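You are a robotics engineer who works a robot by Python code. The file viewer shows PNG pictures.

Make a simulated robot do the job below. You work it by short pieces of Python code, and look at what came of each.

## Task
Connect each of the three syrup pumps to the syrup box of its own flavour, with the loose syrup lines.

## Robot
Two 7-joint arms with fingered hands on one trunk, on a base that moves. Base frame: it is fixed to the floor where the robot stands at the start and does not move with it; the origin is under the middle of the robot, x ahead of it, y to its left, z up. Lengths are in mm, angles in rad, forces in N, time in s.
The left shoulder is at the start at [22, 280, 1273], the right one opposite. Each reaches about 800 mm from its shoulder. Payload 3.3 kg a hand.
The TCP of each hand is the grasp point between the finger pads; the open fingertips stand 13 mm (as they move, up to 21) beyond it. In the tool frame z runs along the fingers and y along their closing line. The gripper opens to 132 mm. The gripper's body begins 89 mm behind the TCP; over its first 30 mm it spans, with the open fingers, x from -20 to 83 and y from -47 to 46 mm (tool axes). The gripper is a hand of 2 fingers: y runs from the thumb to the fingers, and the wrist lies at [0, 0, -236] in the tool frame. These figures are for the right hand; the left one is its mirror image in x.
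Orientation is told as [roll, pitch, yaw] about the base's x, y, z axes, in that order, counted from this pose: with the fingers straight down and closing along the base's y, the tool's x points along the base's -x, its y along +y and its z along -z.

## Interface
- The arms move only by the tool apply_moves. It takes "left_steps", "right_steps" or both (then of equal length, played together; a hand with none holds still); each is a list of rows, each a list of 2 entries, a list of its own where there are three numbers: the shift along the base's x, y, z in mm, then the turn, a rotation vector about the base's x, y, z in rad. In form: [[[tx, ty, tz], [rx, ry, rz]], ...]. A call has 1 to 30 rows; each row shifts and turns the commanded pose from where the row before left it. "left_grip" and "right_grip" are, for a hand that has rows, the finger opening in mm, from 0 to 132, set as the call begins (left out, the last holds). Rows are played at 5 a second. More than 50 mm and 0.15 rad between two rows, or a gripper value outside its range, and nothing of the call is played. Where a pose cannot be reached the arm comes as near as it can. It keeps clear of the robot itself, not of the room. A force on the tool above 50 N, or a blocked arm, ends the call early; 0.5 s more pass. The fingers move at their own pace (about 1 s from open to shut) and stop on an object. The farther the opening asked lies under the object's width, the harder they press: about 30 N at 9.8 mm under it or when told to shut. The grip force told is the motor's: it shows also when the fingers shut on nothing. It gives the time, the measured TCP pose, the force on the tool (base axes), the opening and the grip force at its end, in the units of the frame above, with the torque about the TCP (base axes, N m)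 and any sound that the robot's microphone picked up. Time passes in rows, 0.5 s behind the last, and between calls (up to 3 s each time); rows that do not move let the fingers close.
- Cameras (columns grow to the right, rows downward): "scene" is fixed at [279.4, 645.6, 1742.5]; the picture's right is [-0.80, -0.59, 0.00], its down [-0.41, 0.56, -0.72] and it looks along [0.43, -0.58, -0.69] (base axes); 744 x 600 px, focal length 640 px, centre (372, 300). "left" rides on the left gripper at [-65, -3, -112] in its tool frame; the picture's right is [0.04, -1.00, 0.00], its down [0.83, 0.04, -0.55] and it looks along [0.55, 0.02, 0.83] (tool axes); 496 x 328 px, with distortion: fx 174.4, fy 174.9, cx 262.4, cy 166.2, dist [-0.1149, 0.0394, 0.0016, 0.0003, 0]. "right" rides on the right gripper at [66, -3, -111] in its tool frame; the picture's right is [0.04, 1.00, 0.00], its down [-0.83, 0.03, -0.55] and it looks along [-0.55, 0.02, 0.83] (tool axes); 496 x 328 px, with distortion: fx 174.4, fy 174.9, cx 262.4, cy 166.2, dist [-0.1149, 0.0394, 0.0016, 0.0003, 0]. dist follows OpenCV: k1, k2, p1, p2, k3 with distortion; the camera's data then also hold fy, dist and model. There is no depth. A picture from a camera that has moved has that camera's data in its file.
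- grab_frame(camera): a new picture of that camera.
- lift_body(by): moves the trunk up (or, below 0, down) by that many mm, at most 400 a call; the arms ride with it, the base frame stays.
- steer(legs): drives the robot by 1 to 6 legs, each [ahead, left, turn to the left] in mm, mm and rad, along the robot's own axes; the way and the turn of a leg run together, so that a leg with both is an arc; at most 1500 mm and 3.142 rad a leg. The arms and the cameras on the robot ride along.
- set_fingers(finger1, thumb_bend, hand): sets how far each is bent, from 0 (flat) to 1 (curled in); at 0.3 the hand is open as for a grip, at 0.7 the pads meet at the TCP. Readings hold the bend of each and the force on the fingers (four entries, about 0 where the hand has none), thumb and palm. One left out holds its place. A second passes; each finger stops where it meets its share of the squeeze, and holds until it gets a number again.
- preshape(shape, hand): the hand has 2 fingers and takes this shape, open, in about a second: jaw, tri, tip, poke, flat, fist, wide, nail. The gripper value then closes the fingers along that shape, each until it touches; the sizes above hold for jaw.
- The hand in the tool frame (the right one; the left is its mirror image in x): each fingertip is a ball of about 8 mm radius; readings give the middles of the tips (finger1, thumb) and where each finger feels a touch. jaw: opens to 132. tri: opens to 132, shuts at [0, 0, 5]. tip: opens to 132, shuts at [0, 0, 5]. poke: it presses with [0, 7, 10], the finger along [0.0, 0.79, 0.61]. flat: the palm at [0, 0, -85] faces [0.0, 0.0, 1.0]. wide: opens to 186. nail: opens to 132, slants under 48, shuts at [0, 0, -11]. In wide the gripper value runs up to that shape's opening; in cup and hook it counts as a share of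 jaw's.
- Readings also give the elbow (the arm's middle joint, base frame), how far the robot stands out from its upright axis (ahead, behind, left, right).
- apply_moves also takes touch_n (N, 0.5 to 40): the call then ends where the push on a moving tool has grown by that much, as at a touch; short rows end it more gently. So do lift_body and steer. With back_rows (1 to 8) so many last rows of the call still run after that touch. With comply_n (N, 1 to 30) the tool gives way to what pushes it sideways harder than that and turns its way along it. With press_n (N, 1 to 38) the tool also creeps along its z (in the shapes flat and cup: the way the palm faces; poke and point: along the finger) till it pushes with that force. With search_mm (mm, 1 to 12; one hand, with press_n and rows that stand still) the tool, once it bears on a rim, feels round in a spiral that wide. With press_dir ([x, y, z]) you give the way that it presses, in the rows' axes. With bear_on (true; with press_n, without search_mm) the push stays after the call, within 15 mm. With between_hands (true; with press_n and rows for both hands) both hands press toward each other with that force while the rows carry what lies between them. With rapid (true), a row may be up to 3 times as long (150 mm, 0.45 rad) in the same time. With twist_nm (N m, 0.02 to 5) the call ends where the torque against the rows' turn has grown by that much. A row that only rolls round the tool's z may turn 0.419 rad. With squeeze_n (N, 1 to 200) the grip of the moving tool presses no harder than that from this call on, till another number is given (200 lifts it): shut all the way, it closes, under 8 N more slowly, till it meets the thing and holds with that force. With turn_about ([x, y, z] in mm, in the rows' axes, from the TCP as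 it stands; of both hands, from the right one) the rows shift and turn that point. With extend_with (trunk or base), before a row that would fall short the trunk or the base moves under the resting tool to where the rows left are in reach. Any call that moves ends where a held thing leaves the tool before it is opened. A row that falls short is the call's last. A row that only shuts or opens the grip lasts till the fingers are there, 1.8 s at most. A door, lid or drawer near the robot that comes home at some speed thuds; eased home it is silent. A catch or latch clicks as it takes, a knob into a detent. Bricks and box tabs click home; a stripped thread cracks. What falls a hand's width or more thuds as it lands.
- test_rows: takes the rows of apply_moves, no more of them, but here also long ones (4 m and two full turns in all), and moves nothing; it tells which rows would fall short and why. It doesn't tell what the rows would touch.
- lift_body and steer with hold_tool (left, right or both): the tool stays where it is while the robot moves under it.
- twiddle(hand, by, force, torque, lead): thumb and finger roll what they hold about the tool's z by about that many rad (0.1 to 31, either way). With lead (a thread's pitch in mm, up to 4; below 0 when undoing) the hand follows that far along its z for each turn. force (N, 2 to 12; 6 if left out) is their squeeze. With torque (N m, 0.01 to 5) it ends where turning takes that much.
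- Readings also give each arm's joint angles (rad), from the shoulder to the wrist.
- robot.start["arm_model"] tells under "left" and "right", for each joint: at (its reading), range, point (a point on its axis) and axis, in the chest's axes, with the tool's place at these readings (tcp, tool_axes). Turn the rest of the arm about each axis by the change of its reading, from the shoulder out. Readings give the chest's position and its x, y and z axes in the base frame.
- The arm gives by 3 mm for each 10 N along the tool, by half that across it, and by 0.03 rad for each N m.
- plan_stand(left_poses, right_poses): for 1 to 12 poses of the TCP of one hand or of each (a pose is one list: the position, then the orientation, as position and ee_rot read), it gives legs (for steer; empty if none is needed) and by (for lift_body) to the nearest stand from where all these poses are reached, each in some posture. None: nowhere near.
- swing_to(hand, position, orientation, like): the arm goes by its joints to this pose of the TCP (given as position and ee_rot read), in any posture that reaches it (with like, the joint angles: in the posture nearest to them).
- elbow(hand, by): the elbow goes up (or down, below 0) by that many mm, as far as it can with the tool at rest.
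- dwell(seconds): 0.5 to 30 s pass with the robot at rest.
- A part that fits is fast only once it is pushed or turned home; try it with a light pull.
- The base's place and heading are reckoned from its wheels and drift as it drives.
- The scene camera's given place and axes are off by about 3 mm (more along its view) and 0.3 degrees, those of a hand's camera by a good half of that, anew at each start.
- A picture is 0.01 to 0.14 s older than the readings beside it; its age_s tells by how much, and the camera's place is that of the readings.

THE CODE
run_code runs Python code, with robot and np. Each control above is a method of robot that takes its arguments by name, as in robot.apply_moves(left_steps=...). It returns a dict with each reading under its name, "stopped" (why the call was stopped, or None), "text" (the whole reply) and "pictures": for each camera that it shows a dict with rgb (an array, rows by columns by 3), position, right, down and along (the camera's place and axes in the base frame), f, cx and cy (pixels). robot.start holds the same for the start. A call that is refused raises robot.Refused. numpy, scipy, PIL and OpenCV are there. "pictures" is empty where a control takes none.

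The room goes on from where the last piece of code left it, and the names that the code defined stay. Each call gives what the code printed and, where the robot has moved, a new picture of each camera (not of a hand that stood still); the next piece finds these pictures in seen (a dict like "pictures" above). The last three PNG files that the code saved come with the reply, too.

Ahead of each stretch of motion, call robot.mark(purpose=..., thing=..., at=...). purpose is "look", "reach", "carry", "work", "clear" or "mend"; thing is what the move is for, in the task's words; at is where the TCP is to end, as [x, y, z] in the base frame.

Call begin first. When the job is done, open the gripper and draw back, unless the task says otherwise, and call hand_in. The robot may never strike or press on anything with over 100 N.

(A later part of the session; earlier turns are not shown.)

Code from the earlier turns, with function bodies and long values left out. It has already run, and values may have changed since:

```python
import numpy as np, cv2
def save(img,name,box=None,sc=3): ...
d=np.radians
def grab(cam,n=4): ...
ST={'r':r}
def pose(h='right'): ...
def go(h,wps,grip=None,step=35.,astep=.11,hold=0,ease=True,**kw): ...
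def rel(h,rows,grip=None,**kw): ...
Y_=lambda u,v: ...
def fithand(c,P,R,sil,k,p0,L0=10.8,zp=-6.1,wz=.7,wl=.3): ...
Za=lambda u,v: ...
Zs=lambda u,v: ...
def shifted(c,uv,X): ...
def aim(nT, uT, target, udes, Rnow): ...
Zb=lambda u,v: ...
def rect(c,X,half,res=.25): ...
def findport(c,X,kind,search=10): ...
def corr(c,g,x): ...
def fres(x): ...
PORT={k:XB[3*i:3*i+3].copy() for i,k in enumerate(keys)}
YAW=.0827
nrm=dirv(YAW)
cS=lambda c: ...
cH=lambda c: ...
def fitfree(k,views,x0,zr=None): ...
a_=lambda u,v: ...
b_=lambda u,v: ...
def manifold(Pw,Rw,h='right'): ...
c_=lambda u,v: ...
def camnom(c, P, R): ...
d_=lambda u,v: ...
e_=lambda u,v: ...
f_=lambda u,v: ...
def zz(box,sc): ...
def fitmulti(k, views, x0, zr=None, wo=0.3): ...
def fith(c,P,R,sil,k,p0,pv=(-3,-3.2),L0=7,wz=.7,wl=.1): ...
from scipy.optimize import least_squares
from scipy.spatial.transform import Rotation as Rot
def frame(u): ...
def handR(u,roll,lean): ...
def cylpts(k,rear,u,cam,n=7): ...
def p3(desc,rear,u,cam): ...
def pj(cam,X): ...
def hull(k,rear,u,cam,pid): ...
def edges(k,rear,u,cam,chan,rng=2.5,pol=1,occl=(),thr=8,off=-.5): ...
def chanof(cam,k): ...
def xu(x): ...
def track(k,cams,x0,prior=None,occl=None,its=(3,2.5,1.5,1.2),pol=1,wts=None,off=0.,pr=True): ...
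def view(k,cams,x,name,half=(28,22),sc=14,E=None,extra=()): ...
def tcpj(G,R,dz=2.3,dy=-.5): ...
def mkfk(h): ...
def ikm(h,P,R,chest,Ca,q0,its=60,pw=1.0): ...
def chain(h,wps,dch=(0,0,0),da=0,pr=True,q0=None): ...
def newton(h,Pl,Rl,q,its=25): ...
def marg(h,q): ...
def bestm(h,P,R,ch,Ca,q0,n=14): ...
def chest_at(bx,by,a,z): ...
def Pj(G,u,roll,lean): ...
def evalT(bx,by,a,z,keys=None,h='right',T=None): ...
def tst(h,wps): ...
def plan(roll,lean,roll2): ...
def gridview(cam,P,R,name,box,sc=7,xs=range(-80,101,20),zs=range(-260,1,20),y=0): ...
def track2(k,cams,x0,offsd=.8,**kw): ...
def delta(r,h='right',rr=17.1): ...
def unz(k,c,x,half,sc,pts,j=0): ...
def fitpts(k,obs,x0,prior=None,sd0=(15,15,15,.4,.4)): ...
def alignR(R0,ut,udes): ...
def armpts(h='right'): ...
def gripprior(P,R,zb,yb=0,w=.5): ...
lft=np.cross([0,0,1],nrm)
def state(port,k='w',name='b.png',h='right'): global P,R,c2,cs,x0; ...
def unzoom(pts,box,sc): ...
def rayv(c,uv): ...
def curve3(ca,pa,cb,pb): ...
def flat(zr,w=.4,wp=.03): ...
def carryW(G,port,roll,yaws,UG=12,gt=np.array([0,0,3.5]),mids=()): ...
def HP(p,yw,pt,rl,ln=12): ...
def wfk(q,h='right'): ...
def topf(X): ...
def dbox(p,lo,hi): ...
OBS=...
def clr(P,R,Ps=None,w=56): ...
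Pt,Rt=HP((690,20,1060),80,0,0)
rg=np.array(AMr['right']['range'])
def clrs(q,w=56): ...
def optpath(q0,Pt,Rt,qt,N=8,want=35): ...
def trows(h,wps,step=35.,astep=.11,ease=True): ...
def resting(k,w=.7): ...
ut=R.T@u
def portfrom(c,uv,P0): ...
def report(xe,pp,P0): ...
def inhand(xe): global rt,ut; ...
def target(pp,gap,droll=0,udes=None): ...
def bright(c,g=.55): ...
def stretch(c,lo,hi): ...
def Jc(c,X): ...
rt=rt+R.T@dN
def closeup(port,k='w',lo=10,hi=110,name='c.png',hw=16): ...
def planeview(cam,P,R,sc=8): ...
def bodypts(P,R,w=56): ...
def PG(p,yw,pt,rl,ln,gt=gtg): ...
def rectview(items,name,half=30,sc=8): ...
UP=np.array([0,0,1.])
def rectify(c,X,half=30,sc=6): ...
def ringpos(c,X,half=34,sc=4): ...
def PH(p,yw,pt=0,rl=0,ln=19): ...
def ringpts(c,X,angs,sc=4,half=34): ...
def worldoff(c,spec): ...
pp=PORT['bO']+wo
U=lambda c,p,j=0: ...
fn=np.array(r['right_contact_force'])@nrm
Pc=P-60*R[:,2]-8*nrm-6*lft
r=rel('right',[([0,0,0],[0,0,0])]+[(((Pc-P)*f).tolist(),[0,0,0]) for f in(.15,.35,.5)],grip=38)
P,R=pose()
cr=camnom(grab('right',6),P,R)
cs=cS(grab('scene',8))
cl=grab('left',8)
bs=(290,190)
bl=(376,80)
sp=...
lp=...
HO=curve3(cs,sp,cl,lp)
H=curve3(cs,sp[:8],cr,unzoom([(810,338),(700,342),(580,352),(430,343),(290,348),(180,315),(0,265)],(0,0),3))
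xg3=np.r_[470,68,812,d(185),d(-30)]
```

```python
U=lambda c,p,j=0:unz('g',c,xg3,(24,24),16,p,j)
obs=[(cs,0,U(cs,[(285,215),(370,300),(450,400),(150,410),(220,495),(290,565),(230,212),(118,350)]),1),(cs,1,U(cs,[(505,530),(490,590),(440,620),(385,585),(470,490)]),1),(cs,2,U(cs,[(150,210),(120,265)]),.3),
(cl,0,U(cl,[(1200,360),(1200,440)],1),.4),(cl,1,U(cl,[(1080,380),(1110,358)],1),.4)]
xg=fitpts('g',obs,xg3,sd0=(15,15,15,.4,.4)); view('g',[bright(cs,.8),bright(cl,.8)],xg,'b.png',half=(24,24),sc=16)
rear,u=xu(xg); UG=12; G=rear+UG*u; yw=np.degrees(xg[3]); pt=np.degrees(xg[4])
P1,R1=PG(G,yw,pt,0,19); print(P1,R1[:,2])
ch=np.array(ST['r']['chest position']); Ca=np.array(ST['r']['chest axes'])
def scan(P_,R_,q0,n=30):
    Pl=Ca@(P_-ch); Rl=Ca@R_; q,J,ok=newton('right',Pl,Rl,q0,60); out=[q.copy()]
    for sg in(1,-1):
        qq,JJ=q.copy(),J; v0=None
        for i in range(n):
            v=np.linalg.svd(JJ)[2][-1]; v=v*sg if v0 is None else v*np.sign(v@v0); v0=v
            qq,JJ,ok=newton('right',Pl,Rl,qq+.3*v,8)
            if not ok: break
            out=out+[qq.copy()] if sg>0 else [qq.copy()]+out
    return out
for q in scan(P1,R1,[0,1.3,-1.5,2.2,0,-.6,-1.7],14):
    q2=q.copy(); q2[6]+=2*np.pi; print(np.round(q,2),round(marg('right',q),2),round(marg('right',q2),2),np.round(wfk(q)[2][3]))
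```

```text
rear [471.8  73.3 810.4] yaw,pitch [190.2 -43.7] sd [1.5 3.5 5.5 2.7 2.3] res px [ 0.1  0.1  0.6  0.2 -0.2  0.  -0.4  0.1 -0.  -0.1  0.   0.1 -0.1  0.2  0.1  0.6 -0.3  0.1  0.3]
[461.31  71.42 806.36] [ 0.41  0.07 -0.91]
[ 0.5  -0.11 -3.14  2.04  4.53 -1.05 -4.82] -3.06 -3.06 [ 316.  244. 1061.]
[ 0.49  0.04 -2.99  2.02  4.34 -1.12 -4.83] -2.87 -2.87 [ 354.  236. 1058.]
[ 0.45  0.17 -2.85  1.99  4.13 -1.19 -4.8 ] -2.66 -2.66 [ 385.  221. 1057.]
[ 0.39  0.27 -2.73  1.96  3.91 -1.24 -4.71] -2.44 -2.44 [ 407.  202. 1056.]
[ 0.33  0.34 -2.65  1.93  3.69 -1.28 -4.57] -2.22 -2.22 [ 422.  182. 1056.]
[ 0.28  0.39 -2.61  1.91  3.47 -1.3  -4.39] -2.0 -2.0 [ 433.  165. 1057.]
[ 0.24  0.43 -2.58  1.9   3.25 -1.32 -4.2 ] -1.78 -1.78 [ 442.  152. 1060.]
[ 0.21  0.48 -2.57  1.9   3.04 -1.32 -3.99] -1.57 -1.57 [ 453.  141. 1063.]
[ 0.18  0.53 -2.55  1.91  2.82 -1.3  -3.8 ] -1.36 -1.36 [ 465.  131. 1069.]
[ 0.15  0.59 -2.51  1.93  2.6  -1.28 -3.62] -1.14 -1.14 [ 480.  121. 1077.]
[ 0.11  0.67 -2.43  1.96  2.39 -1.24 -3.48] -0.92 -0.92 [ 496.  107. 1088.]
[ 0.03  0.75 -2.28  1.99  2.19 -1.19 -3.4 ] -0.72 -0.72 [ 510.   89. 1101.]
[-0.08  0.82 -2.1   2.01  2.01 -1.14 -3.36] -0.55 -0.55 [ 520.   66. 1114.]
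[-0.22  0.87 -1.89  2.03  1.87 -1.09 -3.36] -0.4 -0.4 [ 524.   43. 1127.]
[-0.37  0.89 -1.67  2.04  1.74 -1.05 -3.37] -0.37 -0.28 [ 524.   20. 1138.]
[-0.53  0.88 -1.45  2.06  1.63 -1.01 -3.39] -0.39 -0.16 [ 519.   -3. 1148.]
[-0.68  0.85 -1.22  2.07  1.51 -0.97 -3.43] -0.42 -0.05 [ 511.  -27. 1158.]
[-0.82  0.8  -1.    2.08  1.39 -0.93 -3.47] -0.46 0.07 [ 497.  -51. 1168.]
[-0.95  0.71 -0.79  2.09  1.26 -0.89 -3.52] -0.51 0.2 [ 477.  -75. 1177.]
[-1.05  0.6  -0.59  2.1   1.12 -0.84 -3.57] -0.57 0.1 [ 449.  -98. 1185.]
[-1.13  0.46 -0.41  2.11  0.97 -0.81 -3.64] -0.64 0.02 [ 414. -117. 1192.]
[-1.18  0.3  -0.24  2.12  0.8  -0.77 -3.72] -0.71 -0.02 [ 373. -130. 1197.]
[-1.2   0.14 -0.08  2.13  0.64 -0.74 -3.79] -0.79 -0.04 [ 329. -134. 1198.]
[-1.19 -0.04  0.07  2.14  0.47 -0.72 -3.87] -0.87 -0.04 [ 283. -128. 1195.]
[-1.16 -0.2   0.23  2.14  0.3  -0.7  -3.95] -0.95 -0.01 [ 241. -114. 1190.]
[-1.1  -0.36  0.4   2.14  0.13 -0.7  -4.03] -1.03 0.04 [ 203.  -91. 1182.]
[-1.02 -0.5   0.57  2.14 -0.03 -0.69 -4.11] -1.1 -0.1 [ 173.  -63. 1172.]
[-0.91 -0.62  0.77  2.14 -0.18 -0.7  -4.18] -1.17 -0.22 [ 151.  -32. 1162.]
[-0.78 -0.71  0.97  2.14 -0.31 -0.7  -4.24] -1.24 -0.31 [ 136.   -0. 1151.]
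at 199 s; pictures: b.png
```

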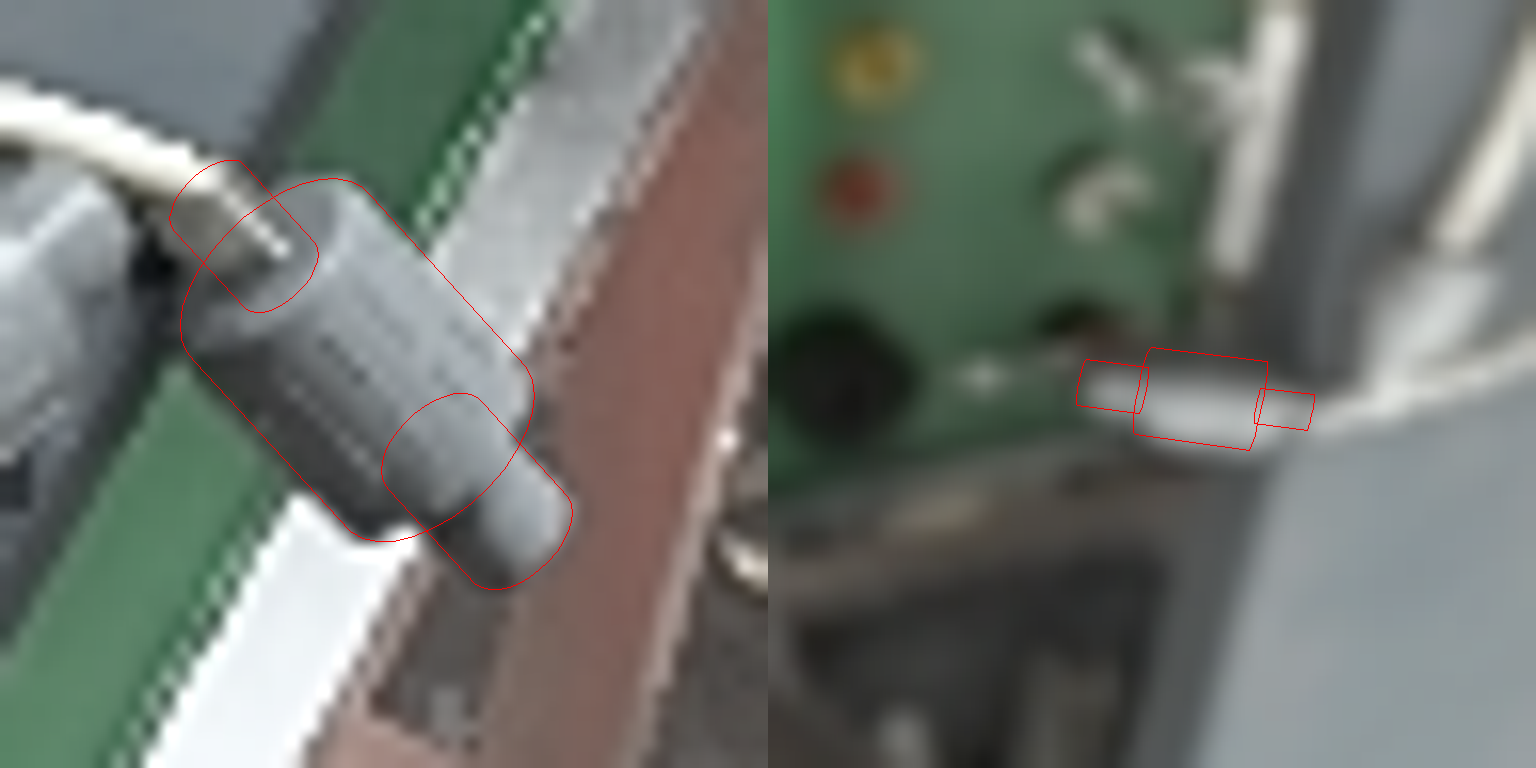

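```python
o=np.array(cs['position']); v=(o-xg[:3])/np.linalg.norm(o-xg[:3]); xg[:3]+=v*9; rear,u=xu(xg); UG=13; G=rear+UG*u
P1,R1=PG(G,yw,pt,0,19); print(P1)
W=[HP((645,135,955),-40,0,0,10),HP((540,105,925),-110,0,0,-8),(P1-40*R1[:,2]+[0,0,8],R1)]
def RK(a,b,c_,port='bC'): return PORT[port]+a*nrm+b*lft+c_*UP
CW=[PG(G+[0,0,45],yw+5,pt+10,0,19),PG((560,45,905),-105,-8,0,19),PG((655,10,935),-40,0,0,19),PG(RK(-38,0,58),np.degrees(YAW),0,0,19),PG(RK(-36,0,0),np.degrees(YAW),0,0,19),PG(RK(-10,0,0),np.degrees(YAW),0,0,19)]
print(tst('right',W+[(P1,R1)]+CW)); print(trows('right',W,35,.13))
```

```text
[459.03  75.94 813.21]
right hand would fall short: row 2, 3, 4, 5, 6 (row 2: joint 2, 7 at its end (1 is at the shoulder); short by 5.0 mm and 0.052 rad; another posture of the arm reaches the
right hand would fall short: row 16, 17, 18, 19, 20, 21, 22, 23, 24, 25 (row 16: joint 2, 7 at its end (1 is at the shoulder); short by 4.0 mm and 0.035 rad; another post
at 199 s; pictures: scene
```

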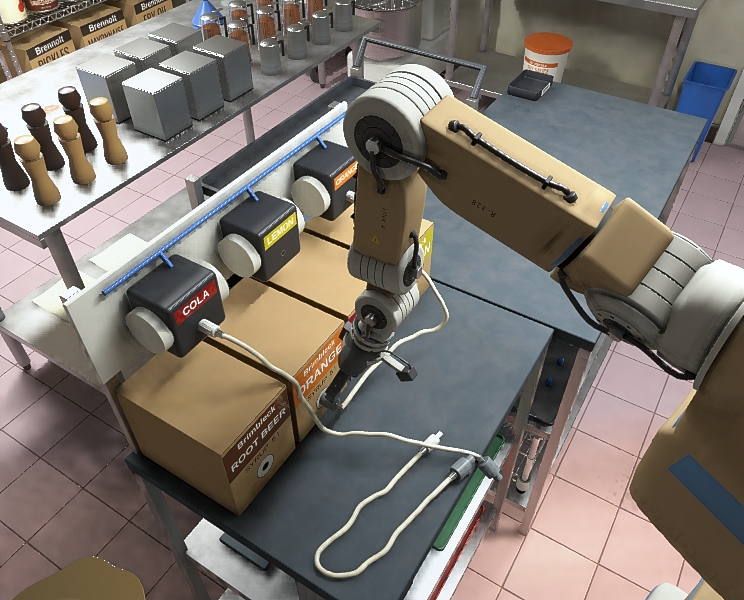

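```python
HOR=[RK(*p) for p in[(-38,151,0),(-35,114,0),(-36,73,5),(-44,44,12),(-54,12,25),(-68,-20,28),(-87,-45,34),(-103,-62,35),(-110,-80,49),(-95,-89,72),(-80,-88,100),(-60,-90,130),(-25,-98,155),(10,-103,175),(50,-108,195),(85,-111,212)]]
HCO=[np.array(p,float) for p in[(508,96,836),(533,110,845),(557,125,852),(583,140,862),(609,154,869),(652,180,867),(675,195,860),(694,207,871),(706,222,910),(716,240,960),(735,255,1010),(775,270,1045),(815,281,1078)]]
HOSE=HOR+HCO
def clrs(q,w=38):
    P_,R_,Ps=wfk(q); B=bodypts(P_,R_,w)+[(Ps[4],55),((Ps[3]+Ps[4])/2,50),(Ps[3],65)]
    X=np.array([b[0] for b in B]); rr=np.array([b[1] for b in B]); T=topf(X)
    dd=np.min([dbox(T,lo,hi) for lo,hi in OBS]+[np.linalg.norm(X[:,None]-np.array(HOSE)[None],axis=2).min(1)-8],axis=0)-rr
    return dd,P_,R_
def optpath(q0,Pt,Rt,qt,N=7,want=30,mg=.22,nf=20):
    Q0=np.array([q0+(qt-q0)*f for f in np.linspace(0,1,N+1)[1:]])
    def res(x):
        Q=np.vstack([q0,x.reshape(-1,7)]); r=[np.diff(Q,axis=0).ravel()*2]; Pp=[]
        for i,q in enumerate(Q):
            dd,P_,R_=clrs(q); Pp.append(P_)
            if i: r+=[np.maximum(0,want*min(1,.5+.25*i)*(i<N)-dd)/8,np.maximum(0,mg-np.minimum(q-rg[:,0],rg[:,1]-q))*8]
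        r+=[np.diff(Pp,axis=0).ravel()/60,(P_-Pt)/.5,Rot.from_matrix(R_@Rt.T).as_rotvec()*200]
        return np.concatenate(r)
    return least_squares(res,Q0.ravel(),max_nfev=nf).x.reshape(-1,7)
def towps(Q,q0,Pt,Rt,pr=True):
    off=pose()[0]-wfk(q0)[0] if q0 is not None else 0; WQ=[]
    for i,q in enumerate(Q):
        dd,P_,R_=clrs(q); WQ.append((P_+off*(1-(i+1)/len(Q)),R_))
        if pr: print(np.round(q,2),np.round(P_),'z',np.round(R_[:,2],2),round(dd.min()),round(marg('right',q),2))
    WQ[-1]=(Pt,Rt); return WQ
q0=np.array(ST['r']['right_joint angles']); Pt=P1-36*R1[:,2]+[0,0,4]
m,qt=bestm('right',Pt,R1,ch,Ca,[-0.95,0.71,-0.79,2.09,1.26,-0.89,2.76],5); print(m,qt)
Q=optpath(q0,Pt,R1,qt); WQ=towps(Q,q0,Pt,R1); print(trows('right',WQ,35,.13)); print(tst('right',WQ+[(P1,R1)]+CW))
```

```text
0.05683509435369416 [-1.1   0.53 -0.65  2.31  1.4  -0.81  2.35]
[-0.57  1.97 -1.1   2.14  0.32 -0.48  1.82] [641. 168. 907.] z [ 0.25  0.16 -0.96] 22 0.37
[-0.66  1.79 -1.1   2.21  0.63 -0.56  2.04] [573. 189. 886.] z [ 0.18  0.31 -0.93] 29 0.3
[-0.77  1.62 -1.08  2.25  0.84 -0.61  2.12] [535. 175. 874.] z [ 0.17  0.35 -0.92] 32 0.26
[-0.86  1.44 -1.06  2.29  1.02 -0.62  2.17] [501. 159. 870.] z [ 0.18  0.37 -0.91] 30 0.22
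[-0.93  1.23 -1.02  2.31  1.16 -0.64  2.21] [470. 143. 863.] z [ 0.21  0.37 -0.91] 30 0.21
[-0.99  1.   -0.94  2.35  1.28 -0.71  2.25] [449. 122. 861.] z [ 0.27  0.29 -0.92] 28 0.16
[-1.11  0.51 -0.63  2.31  1.37 -0.8   2.35] [444.  73. 850.] z [ 0.41  0.07 -0.91] 22 0.04
every row is in reach
right hand would fall short: row 10, 11 (row 10: joint 1, 7 at its end (1 is at the shoulder); short by 116.0 mm and 1.134 rad; another posture of the arm reaches the las
at 199 s; pictures: scene
```

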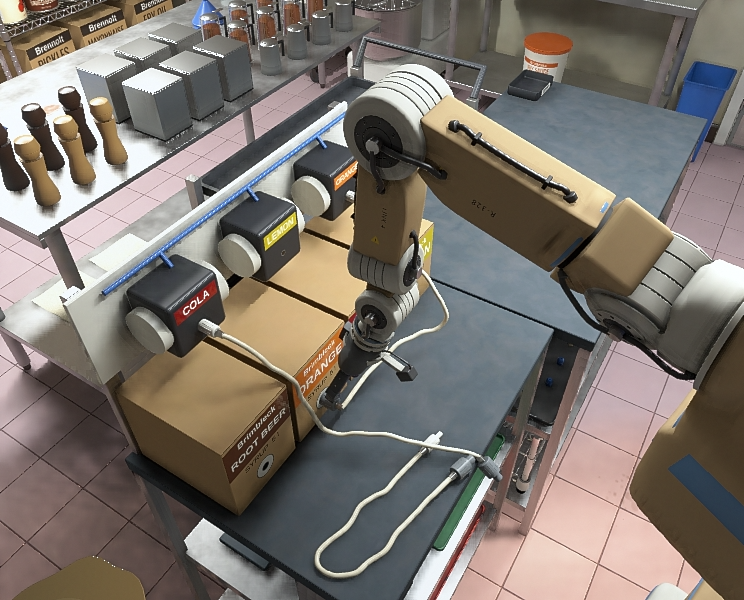

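```python
def optpath(q0,Pt,Rt,qt,N=7,want=30,mg=.22,nf=20,extra=None):
    Q0=np.array([q0+(qt-q0)*f for f in np.linspace(0,1,N+1)[1:]])
    def res(x):
        Q=np.vstack([q0,x.reshape(-1,7)]); r=[np.diff(Q,axis=0).ravel()*2]; Pp=[]
        for i,q in enumerate(Q):
            dd,P_,R_=clrs(q); Pp.append(P_)
            if i: r+=[np.maximum(0,want*min(1,.5+.25*i)*(i<N)-dd)/8,np.maximum(0,mg-np.minimum(q-rg[:,0],rg[:,1]-q))*8]
            if extra and 0<i<N: r+=[np.atleast_1d(extra(i/N,P_,R_))]
        r+=[np.diff(Pp,axis=0).ravel()/60,(P_-Pt)/.5,Rot.from_matrix(R_@Rt.T).as_rotvec()*200]
        return np.concatenate(r)
    return least_squares(res,Q0.ravel(),max_nfev=nf).x.reshape(-1,7)
Q=optpath(q0,Pt,R1,qt,extra=lambda f,P_,R_:max(0,(915 if f<.5 else 875)-P_[2])/5); WQ=towps(Q,q0,Pt,R1); print(trows('right',WQ,35,.13))
PC,RC=CW[3]; m,qc=bestm('right',PC,RC,ch,Ca,[-.5,1.9,-1,1.7,0,-.2,1.3],8); print(m,qc)
HOSE=HOR
QC=optpath(Q[-1],PC,RC,qc,extra=lambda f,P_,R_:[max(0,(870+60*f)-P_[2])/5,max(0,P_[1]-110)/10]); WC=towps(QC,None,PC,RC)
print(tst('right',WQ+[(P1,R1),(Pt,R1)]+WC+CW[4:]))
```

```text
[-0.6   2.05 -1.17  2.11  0.36 -0.38  1.88] [658. 148. 922.] z [ 0.24  0.12 -0.96] 42 0.4
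[-0.71  1.99 -1.24  2.18  0.68 -0.39  2.14] [615. 147. 918.] z [ 0.18  0.21 -0.96] 30 0.33
[-0.82  1.87 -1.26  2.25  0.95 -0.41  2.35] [574. 149. 915.] z [ 0.14  0.31 -0.94] 33 0.26
[-0.89  1.65 -1.22  2.29  1.13 -0.44  2.47] [533. 148. 902.] z [ 0.15  0.39 -0.91] 30 0.23
[-0.94  1.4  -1.14  2.3   1.23 -0.49  2.5 ] [498. 144. 886.] z [ 0.19  0.43 -0.89] 30 0.21
[-0.99  1.15 -1.03  2.34  1.28 -0.57  2.44] [463. 133. 874.] z [ 0.24  0.38 -0.89] 29 0.16
[-1.1   0.52 -0.64  2.31  1.38 -0.8   2.35] [444.  73. 850.] z [ 0.41  0.07 -0.91] 22 0.05
every row is in reach
0.6745229834633475 [-0.48  1.87 -1.71  1.84  0.69 -0.27  1.32]
[-1.02  1.2  -1.08  2.34  1.31 -0.57  2.47] [469. 110. 877.] z [ 0.24  0.34 -0.91] 42 0.14
[-0.95  1.43 -1.23  2.28  1.26 -0.47  2.5 ] [501. 106. 887.] z [ 0.19  0.36 -0.91] 51 0.2
[-0.93  1.59 -1.34  2.18  1.21 -0.34  2.36] [537.  91. 896.] z [ 0.14  0.36 -0.92] 57 0.22
[-0.87  1.73 -1.44  2.06  1.1  -0.22  2.07] [577.  73. 904.] z [ 0.09  0.3  -0.95] 63 0.28
[-0.79  1.78 -1.54  1.99  1.06 -0.23  1.8 ] [619.  53. 913.] z [ 0.15  0.24 -0.96] 70 0.36
[-0.72  1.83 -1.6   1.93  0.97 -0.26  1.58] [662.  33. 921.] z [ 0.23  0.16 -0.96] 30 0.43
[-0.69  1.87 -1.58  1.83  0.77 -0.3   1.35] [715.   3. 928.] z [ 0.32  0.03 -0.95] 23 0.46
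every row is in reach
at 199 s; pictures: scene
```

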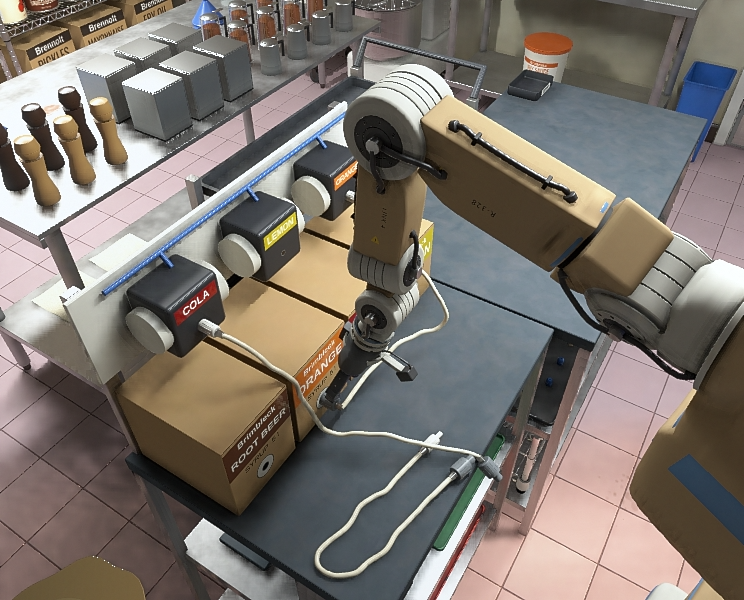

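```python
robot.mark(purpose='reach',thing='grey plug of the cola line',at=P1.tolist())
r=go('right',WQ,astep=.13,hold=1)
P,R=pose(); c1=camnom(grab('right',6),P,R); cs1=cS(grab('scene',6))
view('g',[bright(c1,.8),bright(cs1,.8)],xg,'b.png',half=(42,42),sc=9,extra=[np.array([[478-.079*y,y,822] for y in range(0,160,10)])])
```

```text
t 204.5 stopped: None
  position [444.5, 72.9, 849.2];  ee_rot [-0.001, 0.428, -2.969];  contact_force [-0.9, 1.0, -0.1];  wrist_torque [0.03, -0.02, 0.0];  width 37.4;  gripper_force 0.1;  fingertips [[-0.6, 27.4, 4.9], [0.2, -28.5, 5.1]];  finger forces [0.0, 0.0, 0.0, 0.0, 0.0, 0.1];  bend [0.59, 0.59];  joint angles [-1.075, 0.574, -0.707, 2.307, 1.443, -0.808, 2.386];
at 205 s; pictures: scene, right, b.png
```

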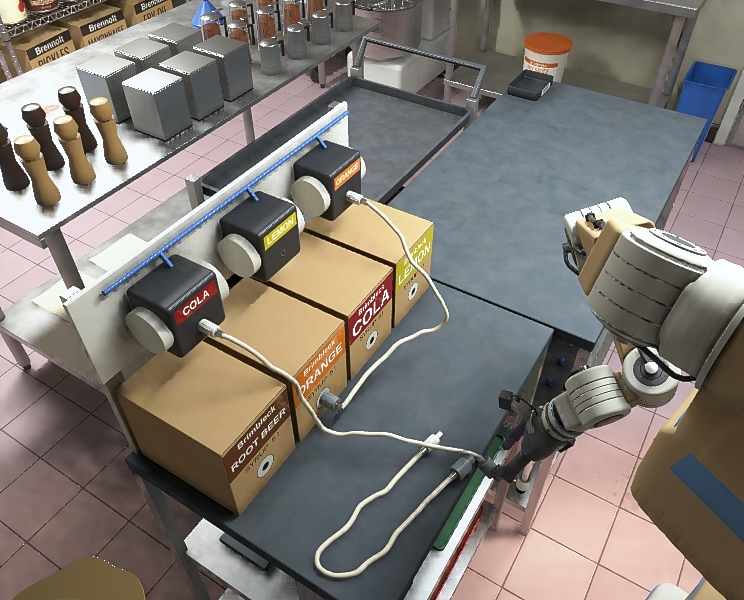

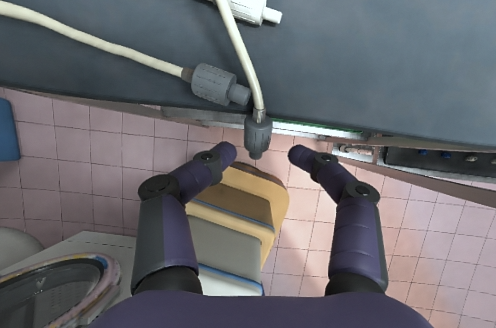

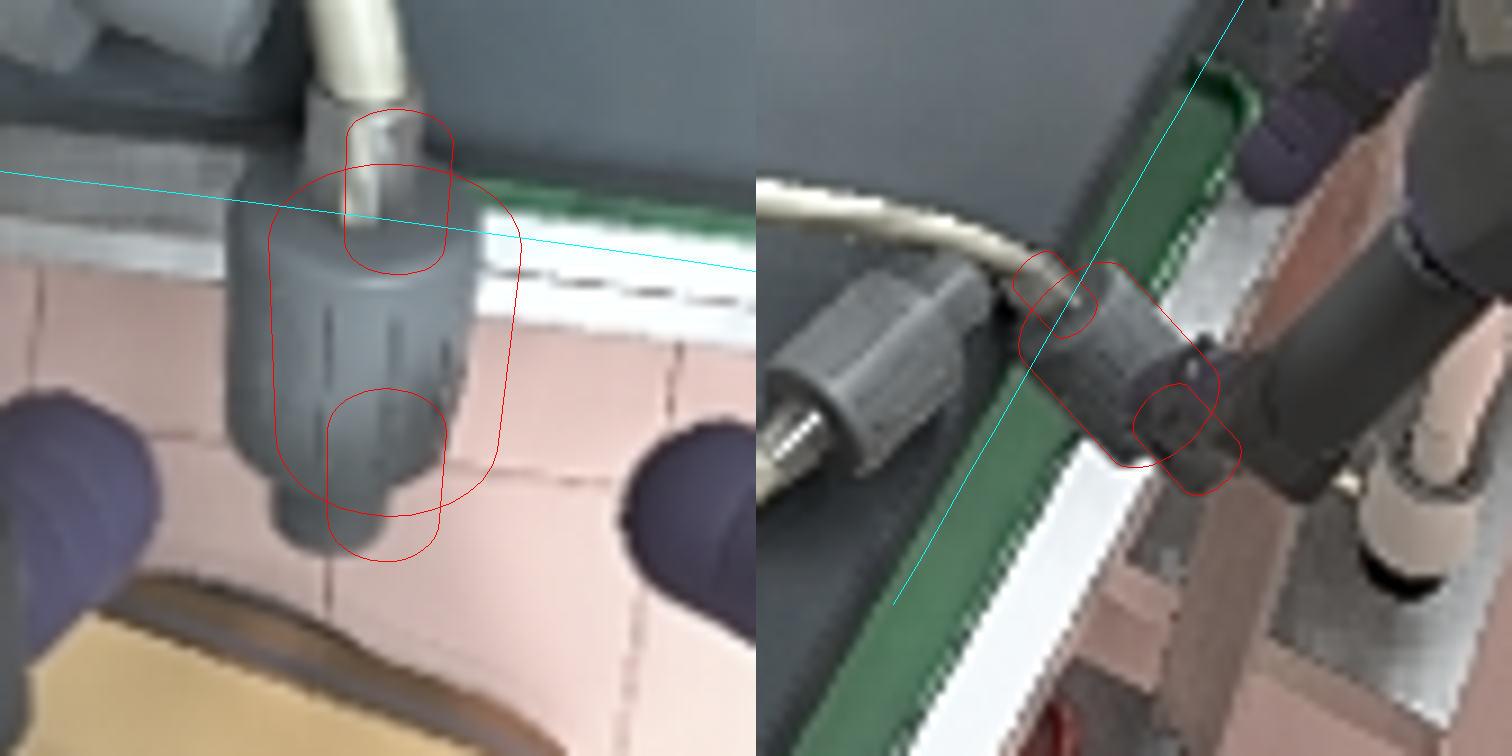

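```python
U=lambda c,p,j=0:unz('g',c,xg,(42,42),9,p,j)
o1=[(c1,0,U(c1,[(226,230),(226,330),(227,425),(478,235),(471,330),(455,430),(262,475),(420,475),(268,152)]),1),(c1,1,U(c1,[(272,505),(385,505),(328,555),(290,542),(368,540)]),1),(c1,2,U(c1,[(304,150),(420,150),(360,238)]),.7)]
xs_=fitpts('g',o1+[(c,p_,q,w*.5) for c,p_,q,w in obs[:2]],xg,sd0=(15,15,15,.4,.4))
xh=fitpts('g',o1,xs_,sd0=(1.5,1.5,1.5,.04,.04))
view('g',[bright(c1,.8),bright(cs,.8)],xh,'b.png',half=(42,42),sc=9)
rear,u=xu(xh); print(R.T@(rear+13*u-P),R.T@u)
```

```text
rear [472.2  82.1 824.3] yaw,pitch [185.5 -40.9] sd [0.3 0.2 0.9 0.6 0.9] res px [ 0.1  0.3  0.4  1.1  0.1 -0.   0.1  0.6  0.4 -0.   0.5  0.  -0.   0.6 -0.4 -0.1  0.1 -0.1 -0.3 -0.2  0.5  0.4  0.1  0.3  1.  -0.6 -0.5 -0.2  0.6 -0.5]
rear [472.3  82.2 822.1] yaw,pitch [185.4 -40.5] sd [0.2 0.2 1.4 0.6 0.9] res px [-0.   0.2  0.4  0.8 -0.2 -0.3 -0.1  0.3  0.2  0.1  0.3 -0.2 -0.1  0.4 -0.4 -0.2  0.1]
[ 2.64 -5.1  40.27] [-0.96 -0.06  0.28]
at 205 s; pictures: b.png
```

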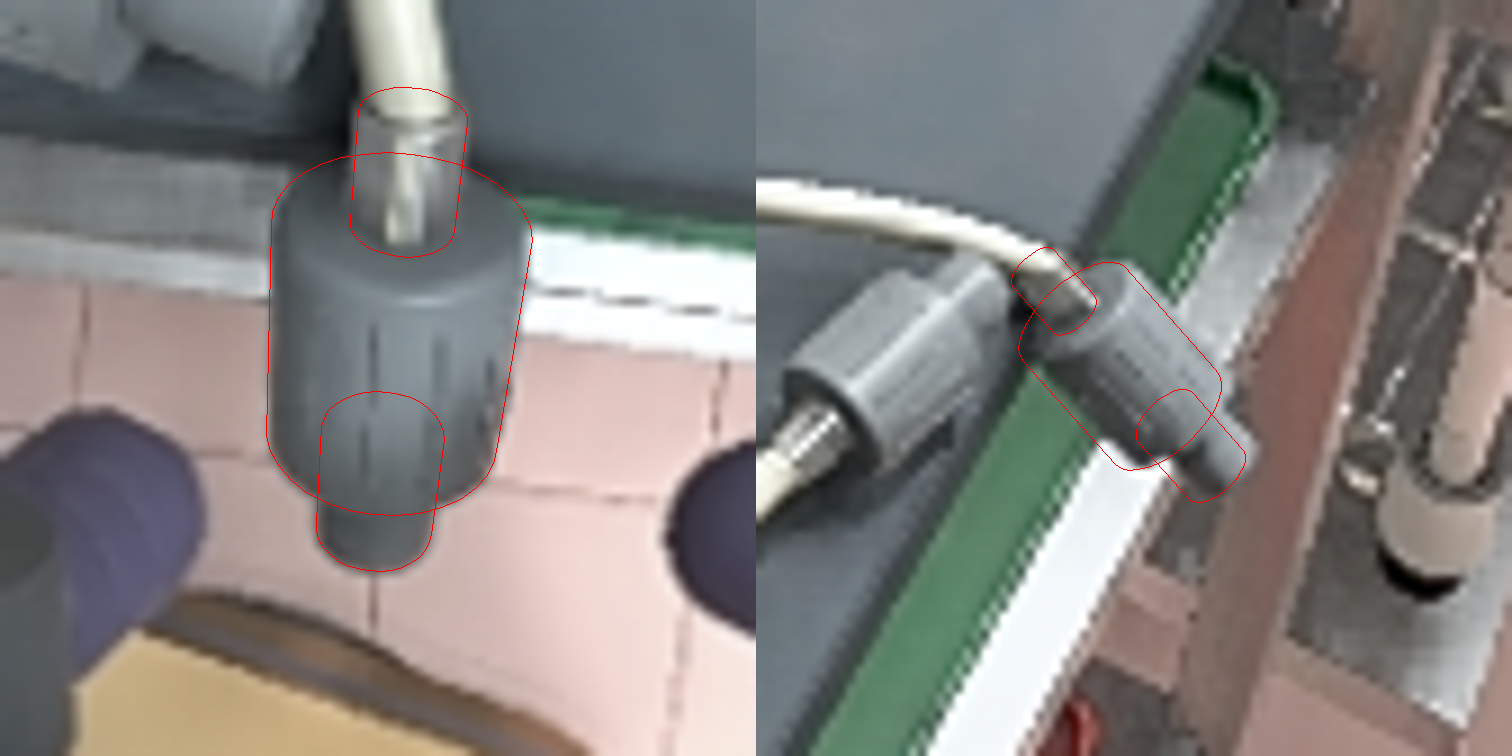

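```python
xg=(xh+2*xs_)/3; rear,u=xu(xg); UG=12; G=rear+UG*u
P1,R1=PG(G,np.degrees(xg[3]),np.degrees(xg[4]),0,19,np.array([0,-.3,4.2])); t=trows('right',[(P+R@[0,-5,8],R1),(P1,R1)],12,.1); print(t)
if 'every row' in t:
    r=go('right',[(P+R@[0,-5,8],R1),(P1,R1)],step=12,hold=1)
    P,R=pose(); c3=camnom(grab('right',6),P,R); cs3=cS(grab('scene',6))
    view('g',[bright(c3,.8),bright(cs3,.8)],xg,'b.png',half=(42,42),sc=9,extra=[P+np.array(ST['r']['right_fingertips'])@R.T]); print(R.T@(G-P),R.T@u)
```

```text
every row is in reach
t 206.0 stopped: None
  position [461.4, 79.9, 820.9];  ee_rot [-0.002, 0.384, -3.04];  contact_force [0.0, -0.1, 0.8];  wrist_torque [0.0, 0.0, 0.0];  width 37.4;  gripper_force 0.1;  fingertips [[-0.6, 27.4, 4.9], [0.2, -28.5, 5.1]];  finger forces [0.1, 0.1, 0.0, 0.1, 0.0, 0.0];  bend [0.59, 0.59];  joint angles [-1.023, 0.712, -0.66, 2.208, 1.197, -0.967, 2.777];
[-0.19 -1.13  5.51] [-0.95 -0.    0.32]
at 206 s; pictures: scene, right, b.png
```

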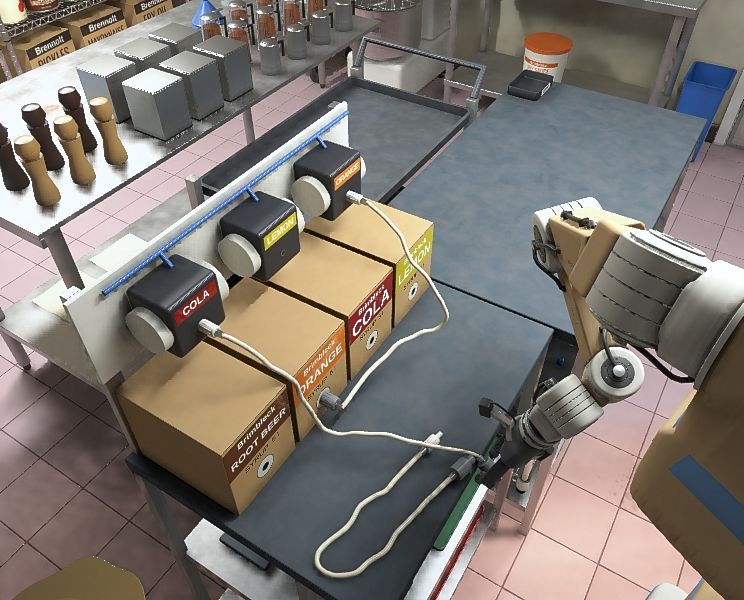

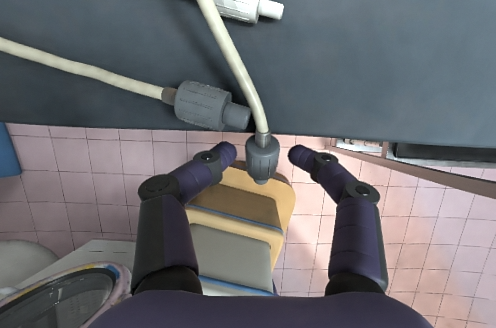

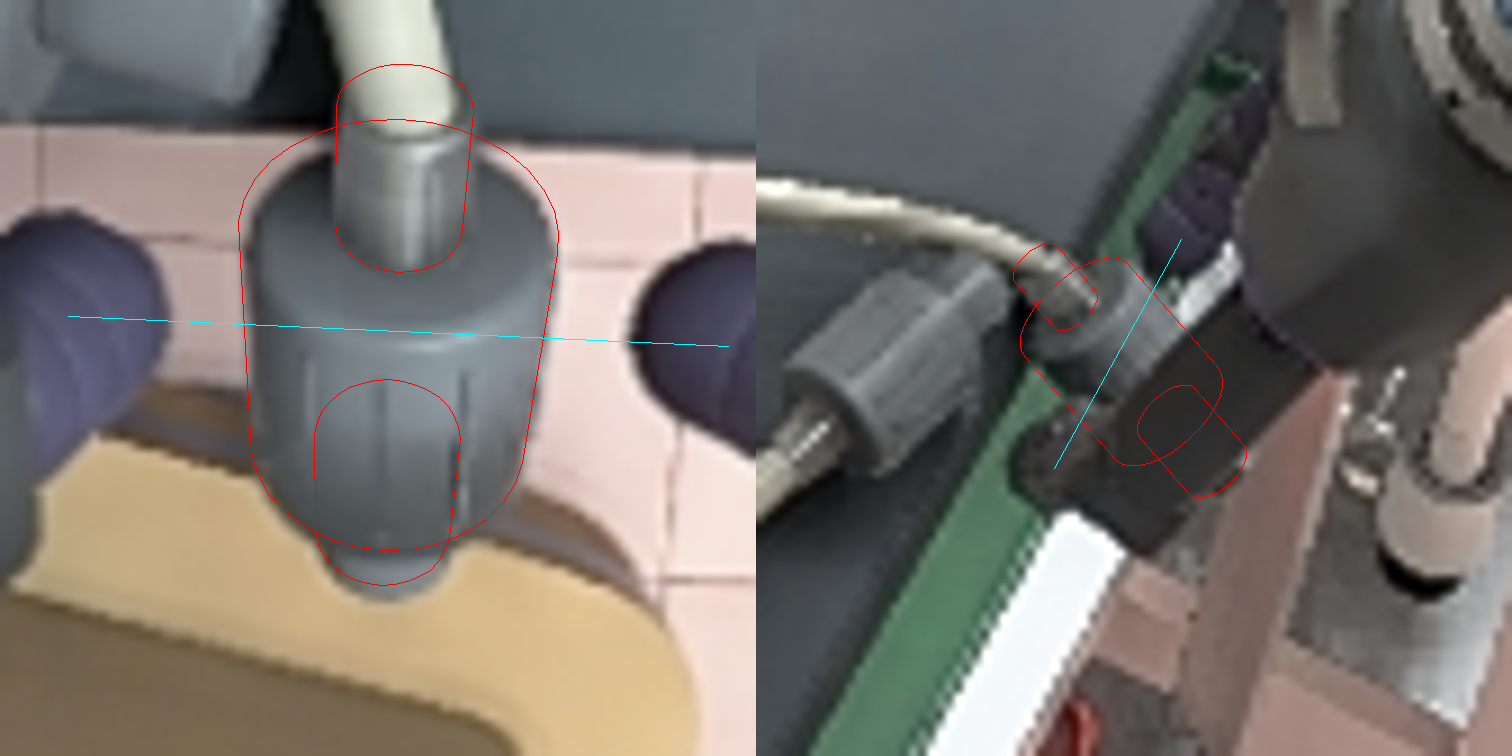

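```python
U=lambda c,p,j=0:unz('g',c,xg,(42,42),9,p,j)
o3=[(c3,0,U(c3,[(246,260),(250,360),(256,465),(556,265),(545,370),(530,470),(300,545),(475,545)]),1),(c3,1,U(c3,[(382,602),(332,578),(436,580)]),1),(c3,2,U(c3,[(333,190),(468,190),(398,274)]),.7)]
x3=fitpts('g',o3+[(c,p_,q,w*.4) for c,p_,q,w in o1+obs[:2]],xg,sd0=(3,3,3,.1,.1))
x3=fitpts('g',o3,x3,sd0=(1,1,1,.03,.03))
inhand(x3); gt=rt-ut*rt[0]/ut[0]; UG=float(np.linalg.norm(gt-rt)); print(gt,UG,ut)
if 3.0<gt[2]<5.2:
    r=rel('right',[([0,0,0],[0,0,0])]*2,grip=0,squeeze_n=24); state(PORT['bC'],'g')
```

```text
rear [471.9  81.9 824.5] yaw,pitch [186.2 -38.9] sd [0.3 0.2 0.8 0.5 0.7] res px [ 0.6  0.3  0.2  0.4 -0.1 -0.1 -1.  -0.3 -0.1 -0.1  0.5 -0.3  0.   0.1  0.   0.1  0.2  0.5  0.2  0.2  0.3  0.5 -0.1 -0.1  0.4  0.5  0.3  0.7 -0.2 -0.   0.1
  0.  -0.1  0.1  0.3  0.1  0.   0.3  0.6 -0.1 -0.3 -0.1  0.2 -0.1]
rear [471.8  81.9 824.1] yaw,pitch [186.2 -38.7] sd [0.3 0.2 0.8 0.6 0.7] res px [ 0.5  0.2  0.1  0.4 -0.1 -0.1 -1.  -0.2  0.1 -0.   0.6 -0.3  0.   0.2]
[ 0.   -0.84  4.27] 11.525822831785728 [-0.96  0.01  0.29]
t 207.6 stopped: None
  position [461.3, 80.1, 820.9];  ee_rot [-0.002, 0.384, -3.04];  contact_force [0.6, 0.7, 0.2];  wrist_torque [-0.02, -0.02, -0.04];  width 20.4;  gripper_force 23.8;  fingertips [[0.8, 18.7, 4.4], [0.4, -14.4, 4.2]];  touch [[-0.1, 13.7, 4.8], [0.0, -10.7, 4.2]];  finger forces [23.6, 0.0, 0.0, 0.0, 23.6, 0.0];  bend [0.64, 0.65];  joint angles [-1.023, 0.712, -0.66, 2.21, 1.197, -0.969, 2.777];
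nose rel [-308.6   97.6  -68.1] force [0.7 0.6 0.2] delta (array([1.4, 0. ]), array([-3.1, -1.9]))
at 208 s; pictures: scene, right, b.png
```

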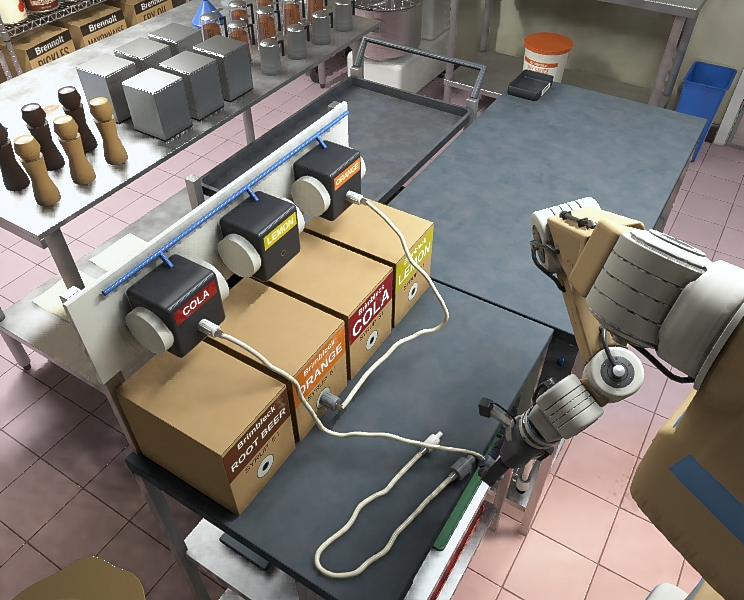

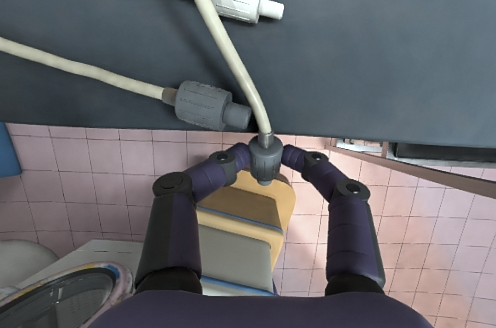

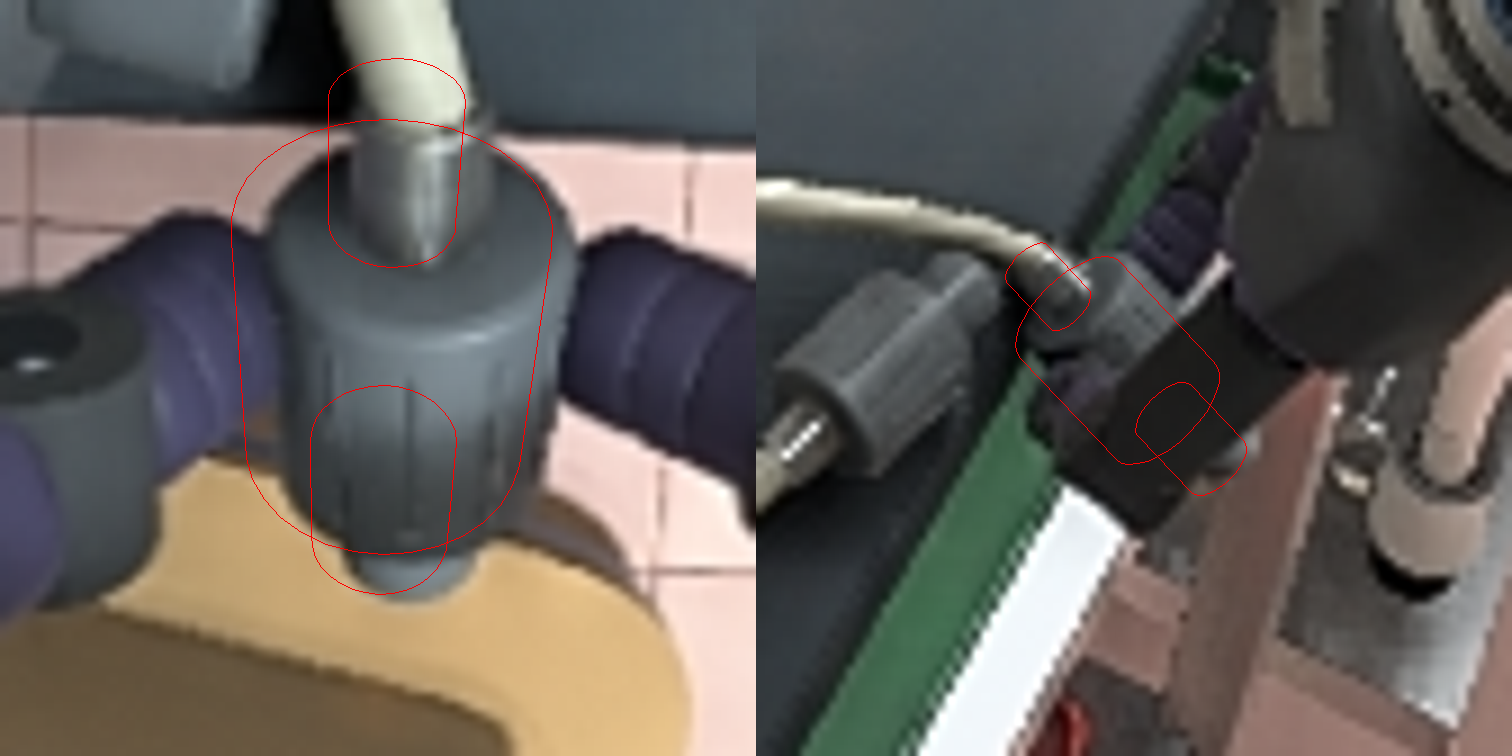

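```python
rt=rt+np.array([0,2.6,0]); gt=rt-ut*rt[0]/ut[0]
Pup=(P-36*R[:,2]+[0,0,2],Rt if False else WQ[-1][1])
PC,RC=PH(RK(-41,0,56),np.degrees(YAW),0,0,18)
path=[Pup]+WC[:-1]+[(PC,RC)]
t=tst('right',path); print(t); t1=trows('right',path[:4],30,.13); print(t1)
if 'every row' in t and 'every row' in t1:
    robot.mark(purpose='carry',thing='grey plug of the cola line',at=PC.tolist())
    r=go('right',path[:4],step=30,astep=.13); print(delta(r,rr=16.5))
    t2=trows('right',path[4:],30,.12); print(t2)
    if not r['stopped'] and 'every row' in t2: r=go('right',path[4:],step=30,astep=.12)
    state(PORT['bC'],'g')
```

```text
every row is in reach
every row is in reach
t 210.8 stopped: None
  position [538.5, 92.0, 894.5];  ee_rot [0.175, 0.357, -1.477];  contact_force [-0.9, -0.3, 0.9];  wrist_torque [-0.02, 0.01, -0.01];  width 20.8;  gripper_force 23.7;  fingertips [[0.8, 18.7, 4.4], [0.4, -14.4, 4.2]];  touch [[-0.1, 13.8, 4.7], [-0.5, -9.9, 3.3]];  finger forces [22.9, 0.0, 0.1, 0.0, 23.3, 0.0];  bend [0.64, 0.65];  joint angles [-1.182, 1.592, -1.108, 2.175, 1.229, -0.332, 2.367];
(array([ 1. , -3.2]), array([-3. , -3.2]))
every row is in reach
t 214.5 stopped: None
  position [713.4, 3.4, 925.1];  ee_rot [0.002, -0.29, 0.076];  contact_force [-0.5, 2.9, -0.8];  wrist_torque [0.02, 0.0, -0.05];  width 20.2;  gripper_force 24.1;  fingertips [[0.8, 18.7, 4.4], [0.4, -14.4, 4.2]];  touch [[-0.2, 14.7, 4.9], [-0.1, -10.1, 4.5]];  finger forces [24.7, 0.1, 0.0, 0.0, 21.5, 0.1];  bend [0.63, 0.65];  joint angles [-0.759, 1.874, -1.553, 1.803, 0.801, -0.241, 1.393];
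nose rel [-9.8  1.9 55. ] force [-0.3  2.9 -0.8] delta (array([2.1, 1.2]), array([-4.2, -2. ]))
at 214 s; pictures: scene, right, b.png
```

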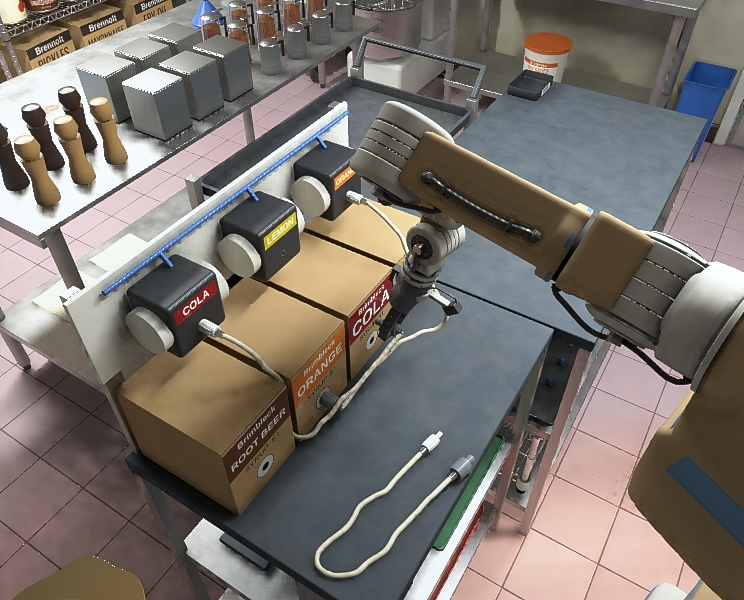

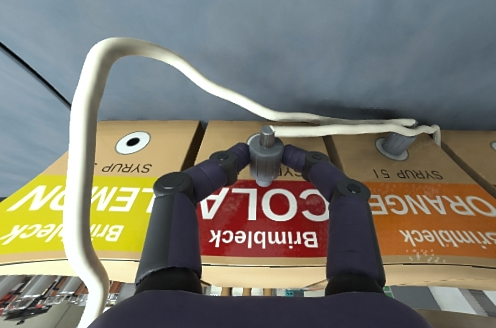

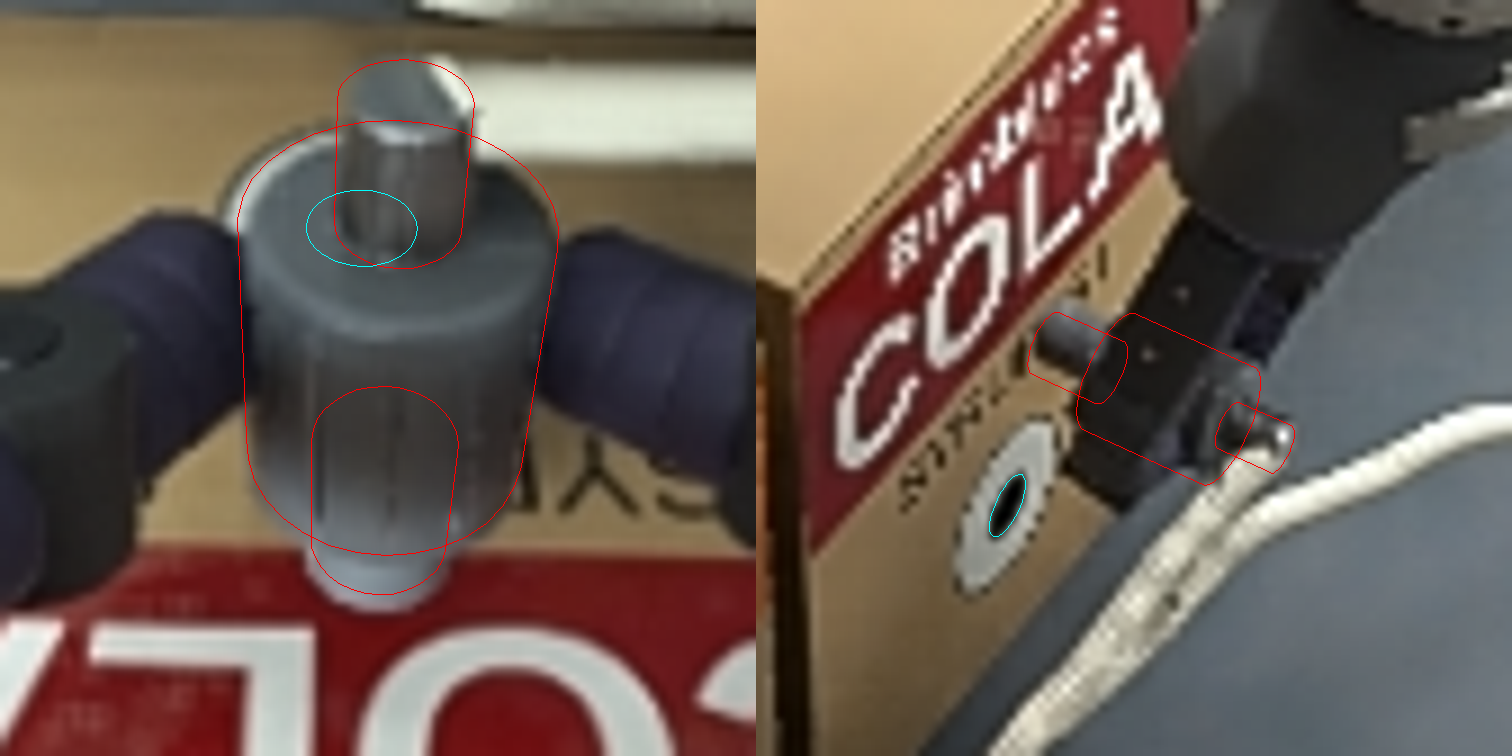

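```python
cs=cS(grab('scene',8)); c2=camnom(grab('right',8),P,R)
save(cs['rgb'],'s.png',(240,290,460,460),6); save(c2['rgb'],'r.png',(250,90,496,200),6)
```

```text
at 214 s; pictures: s.png, r.png
```

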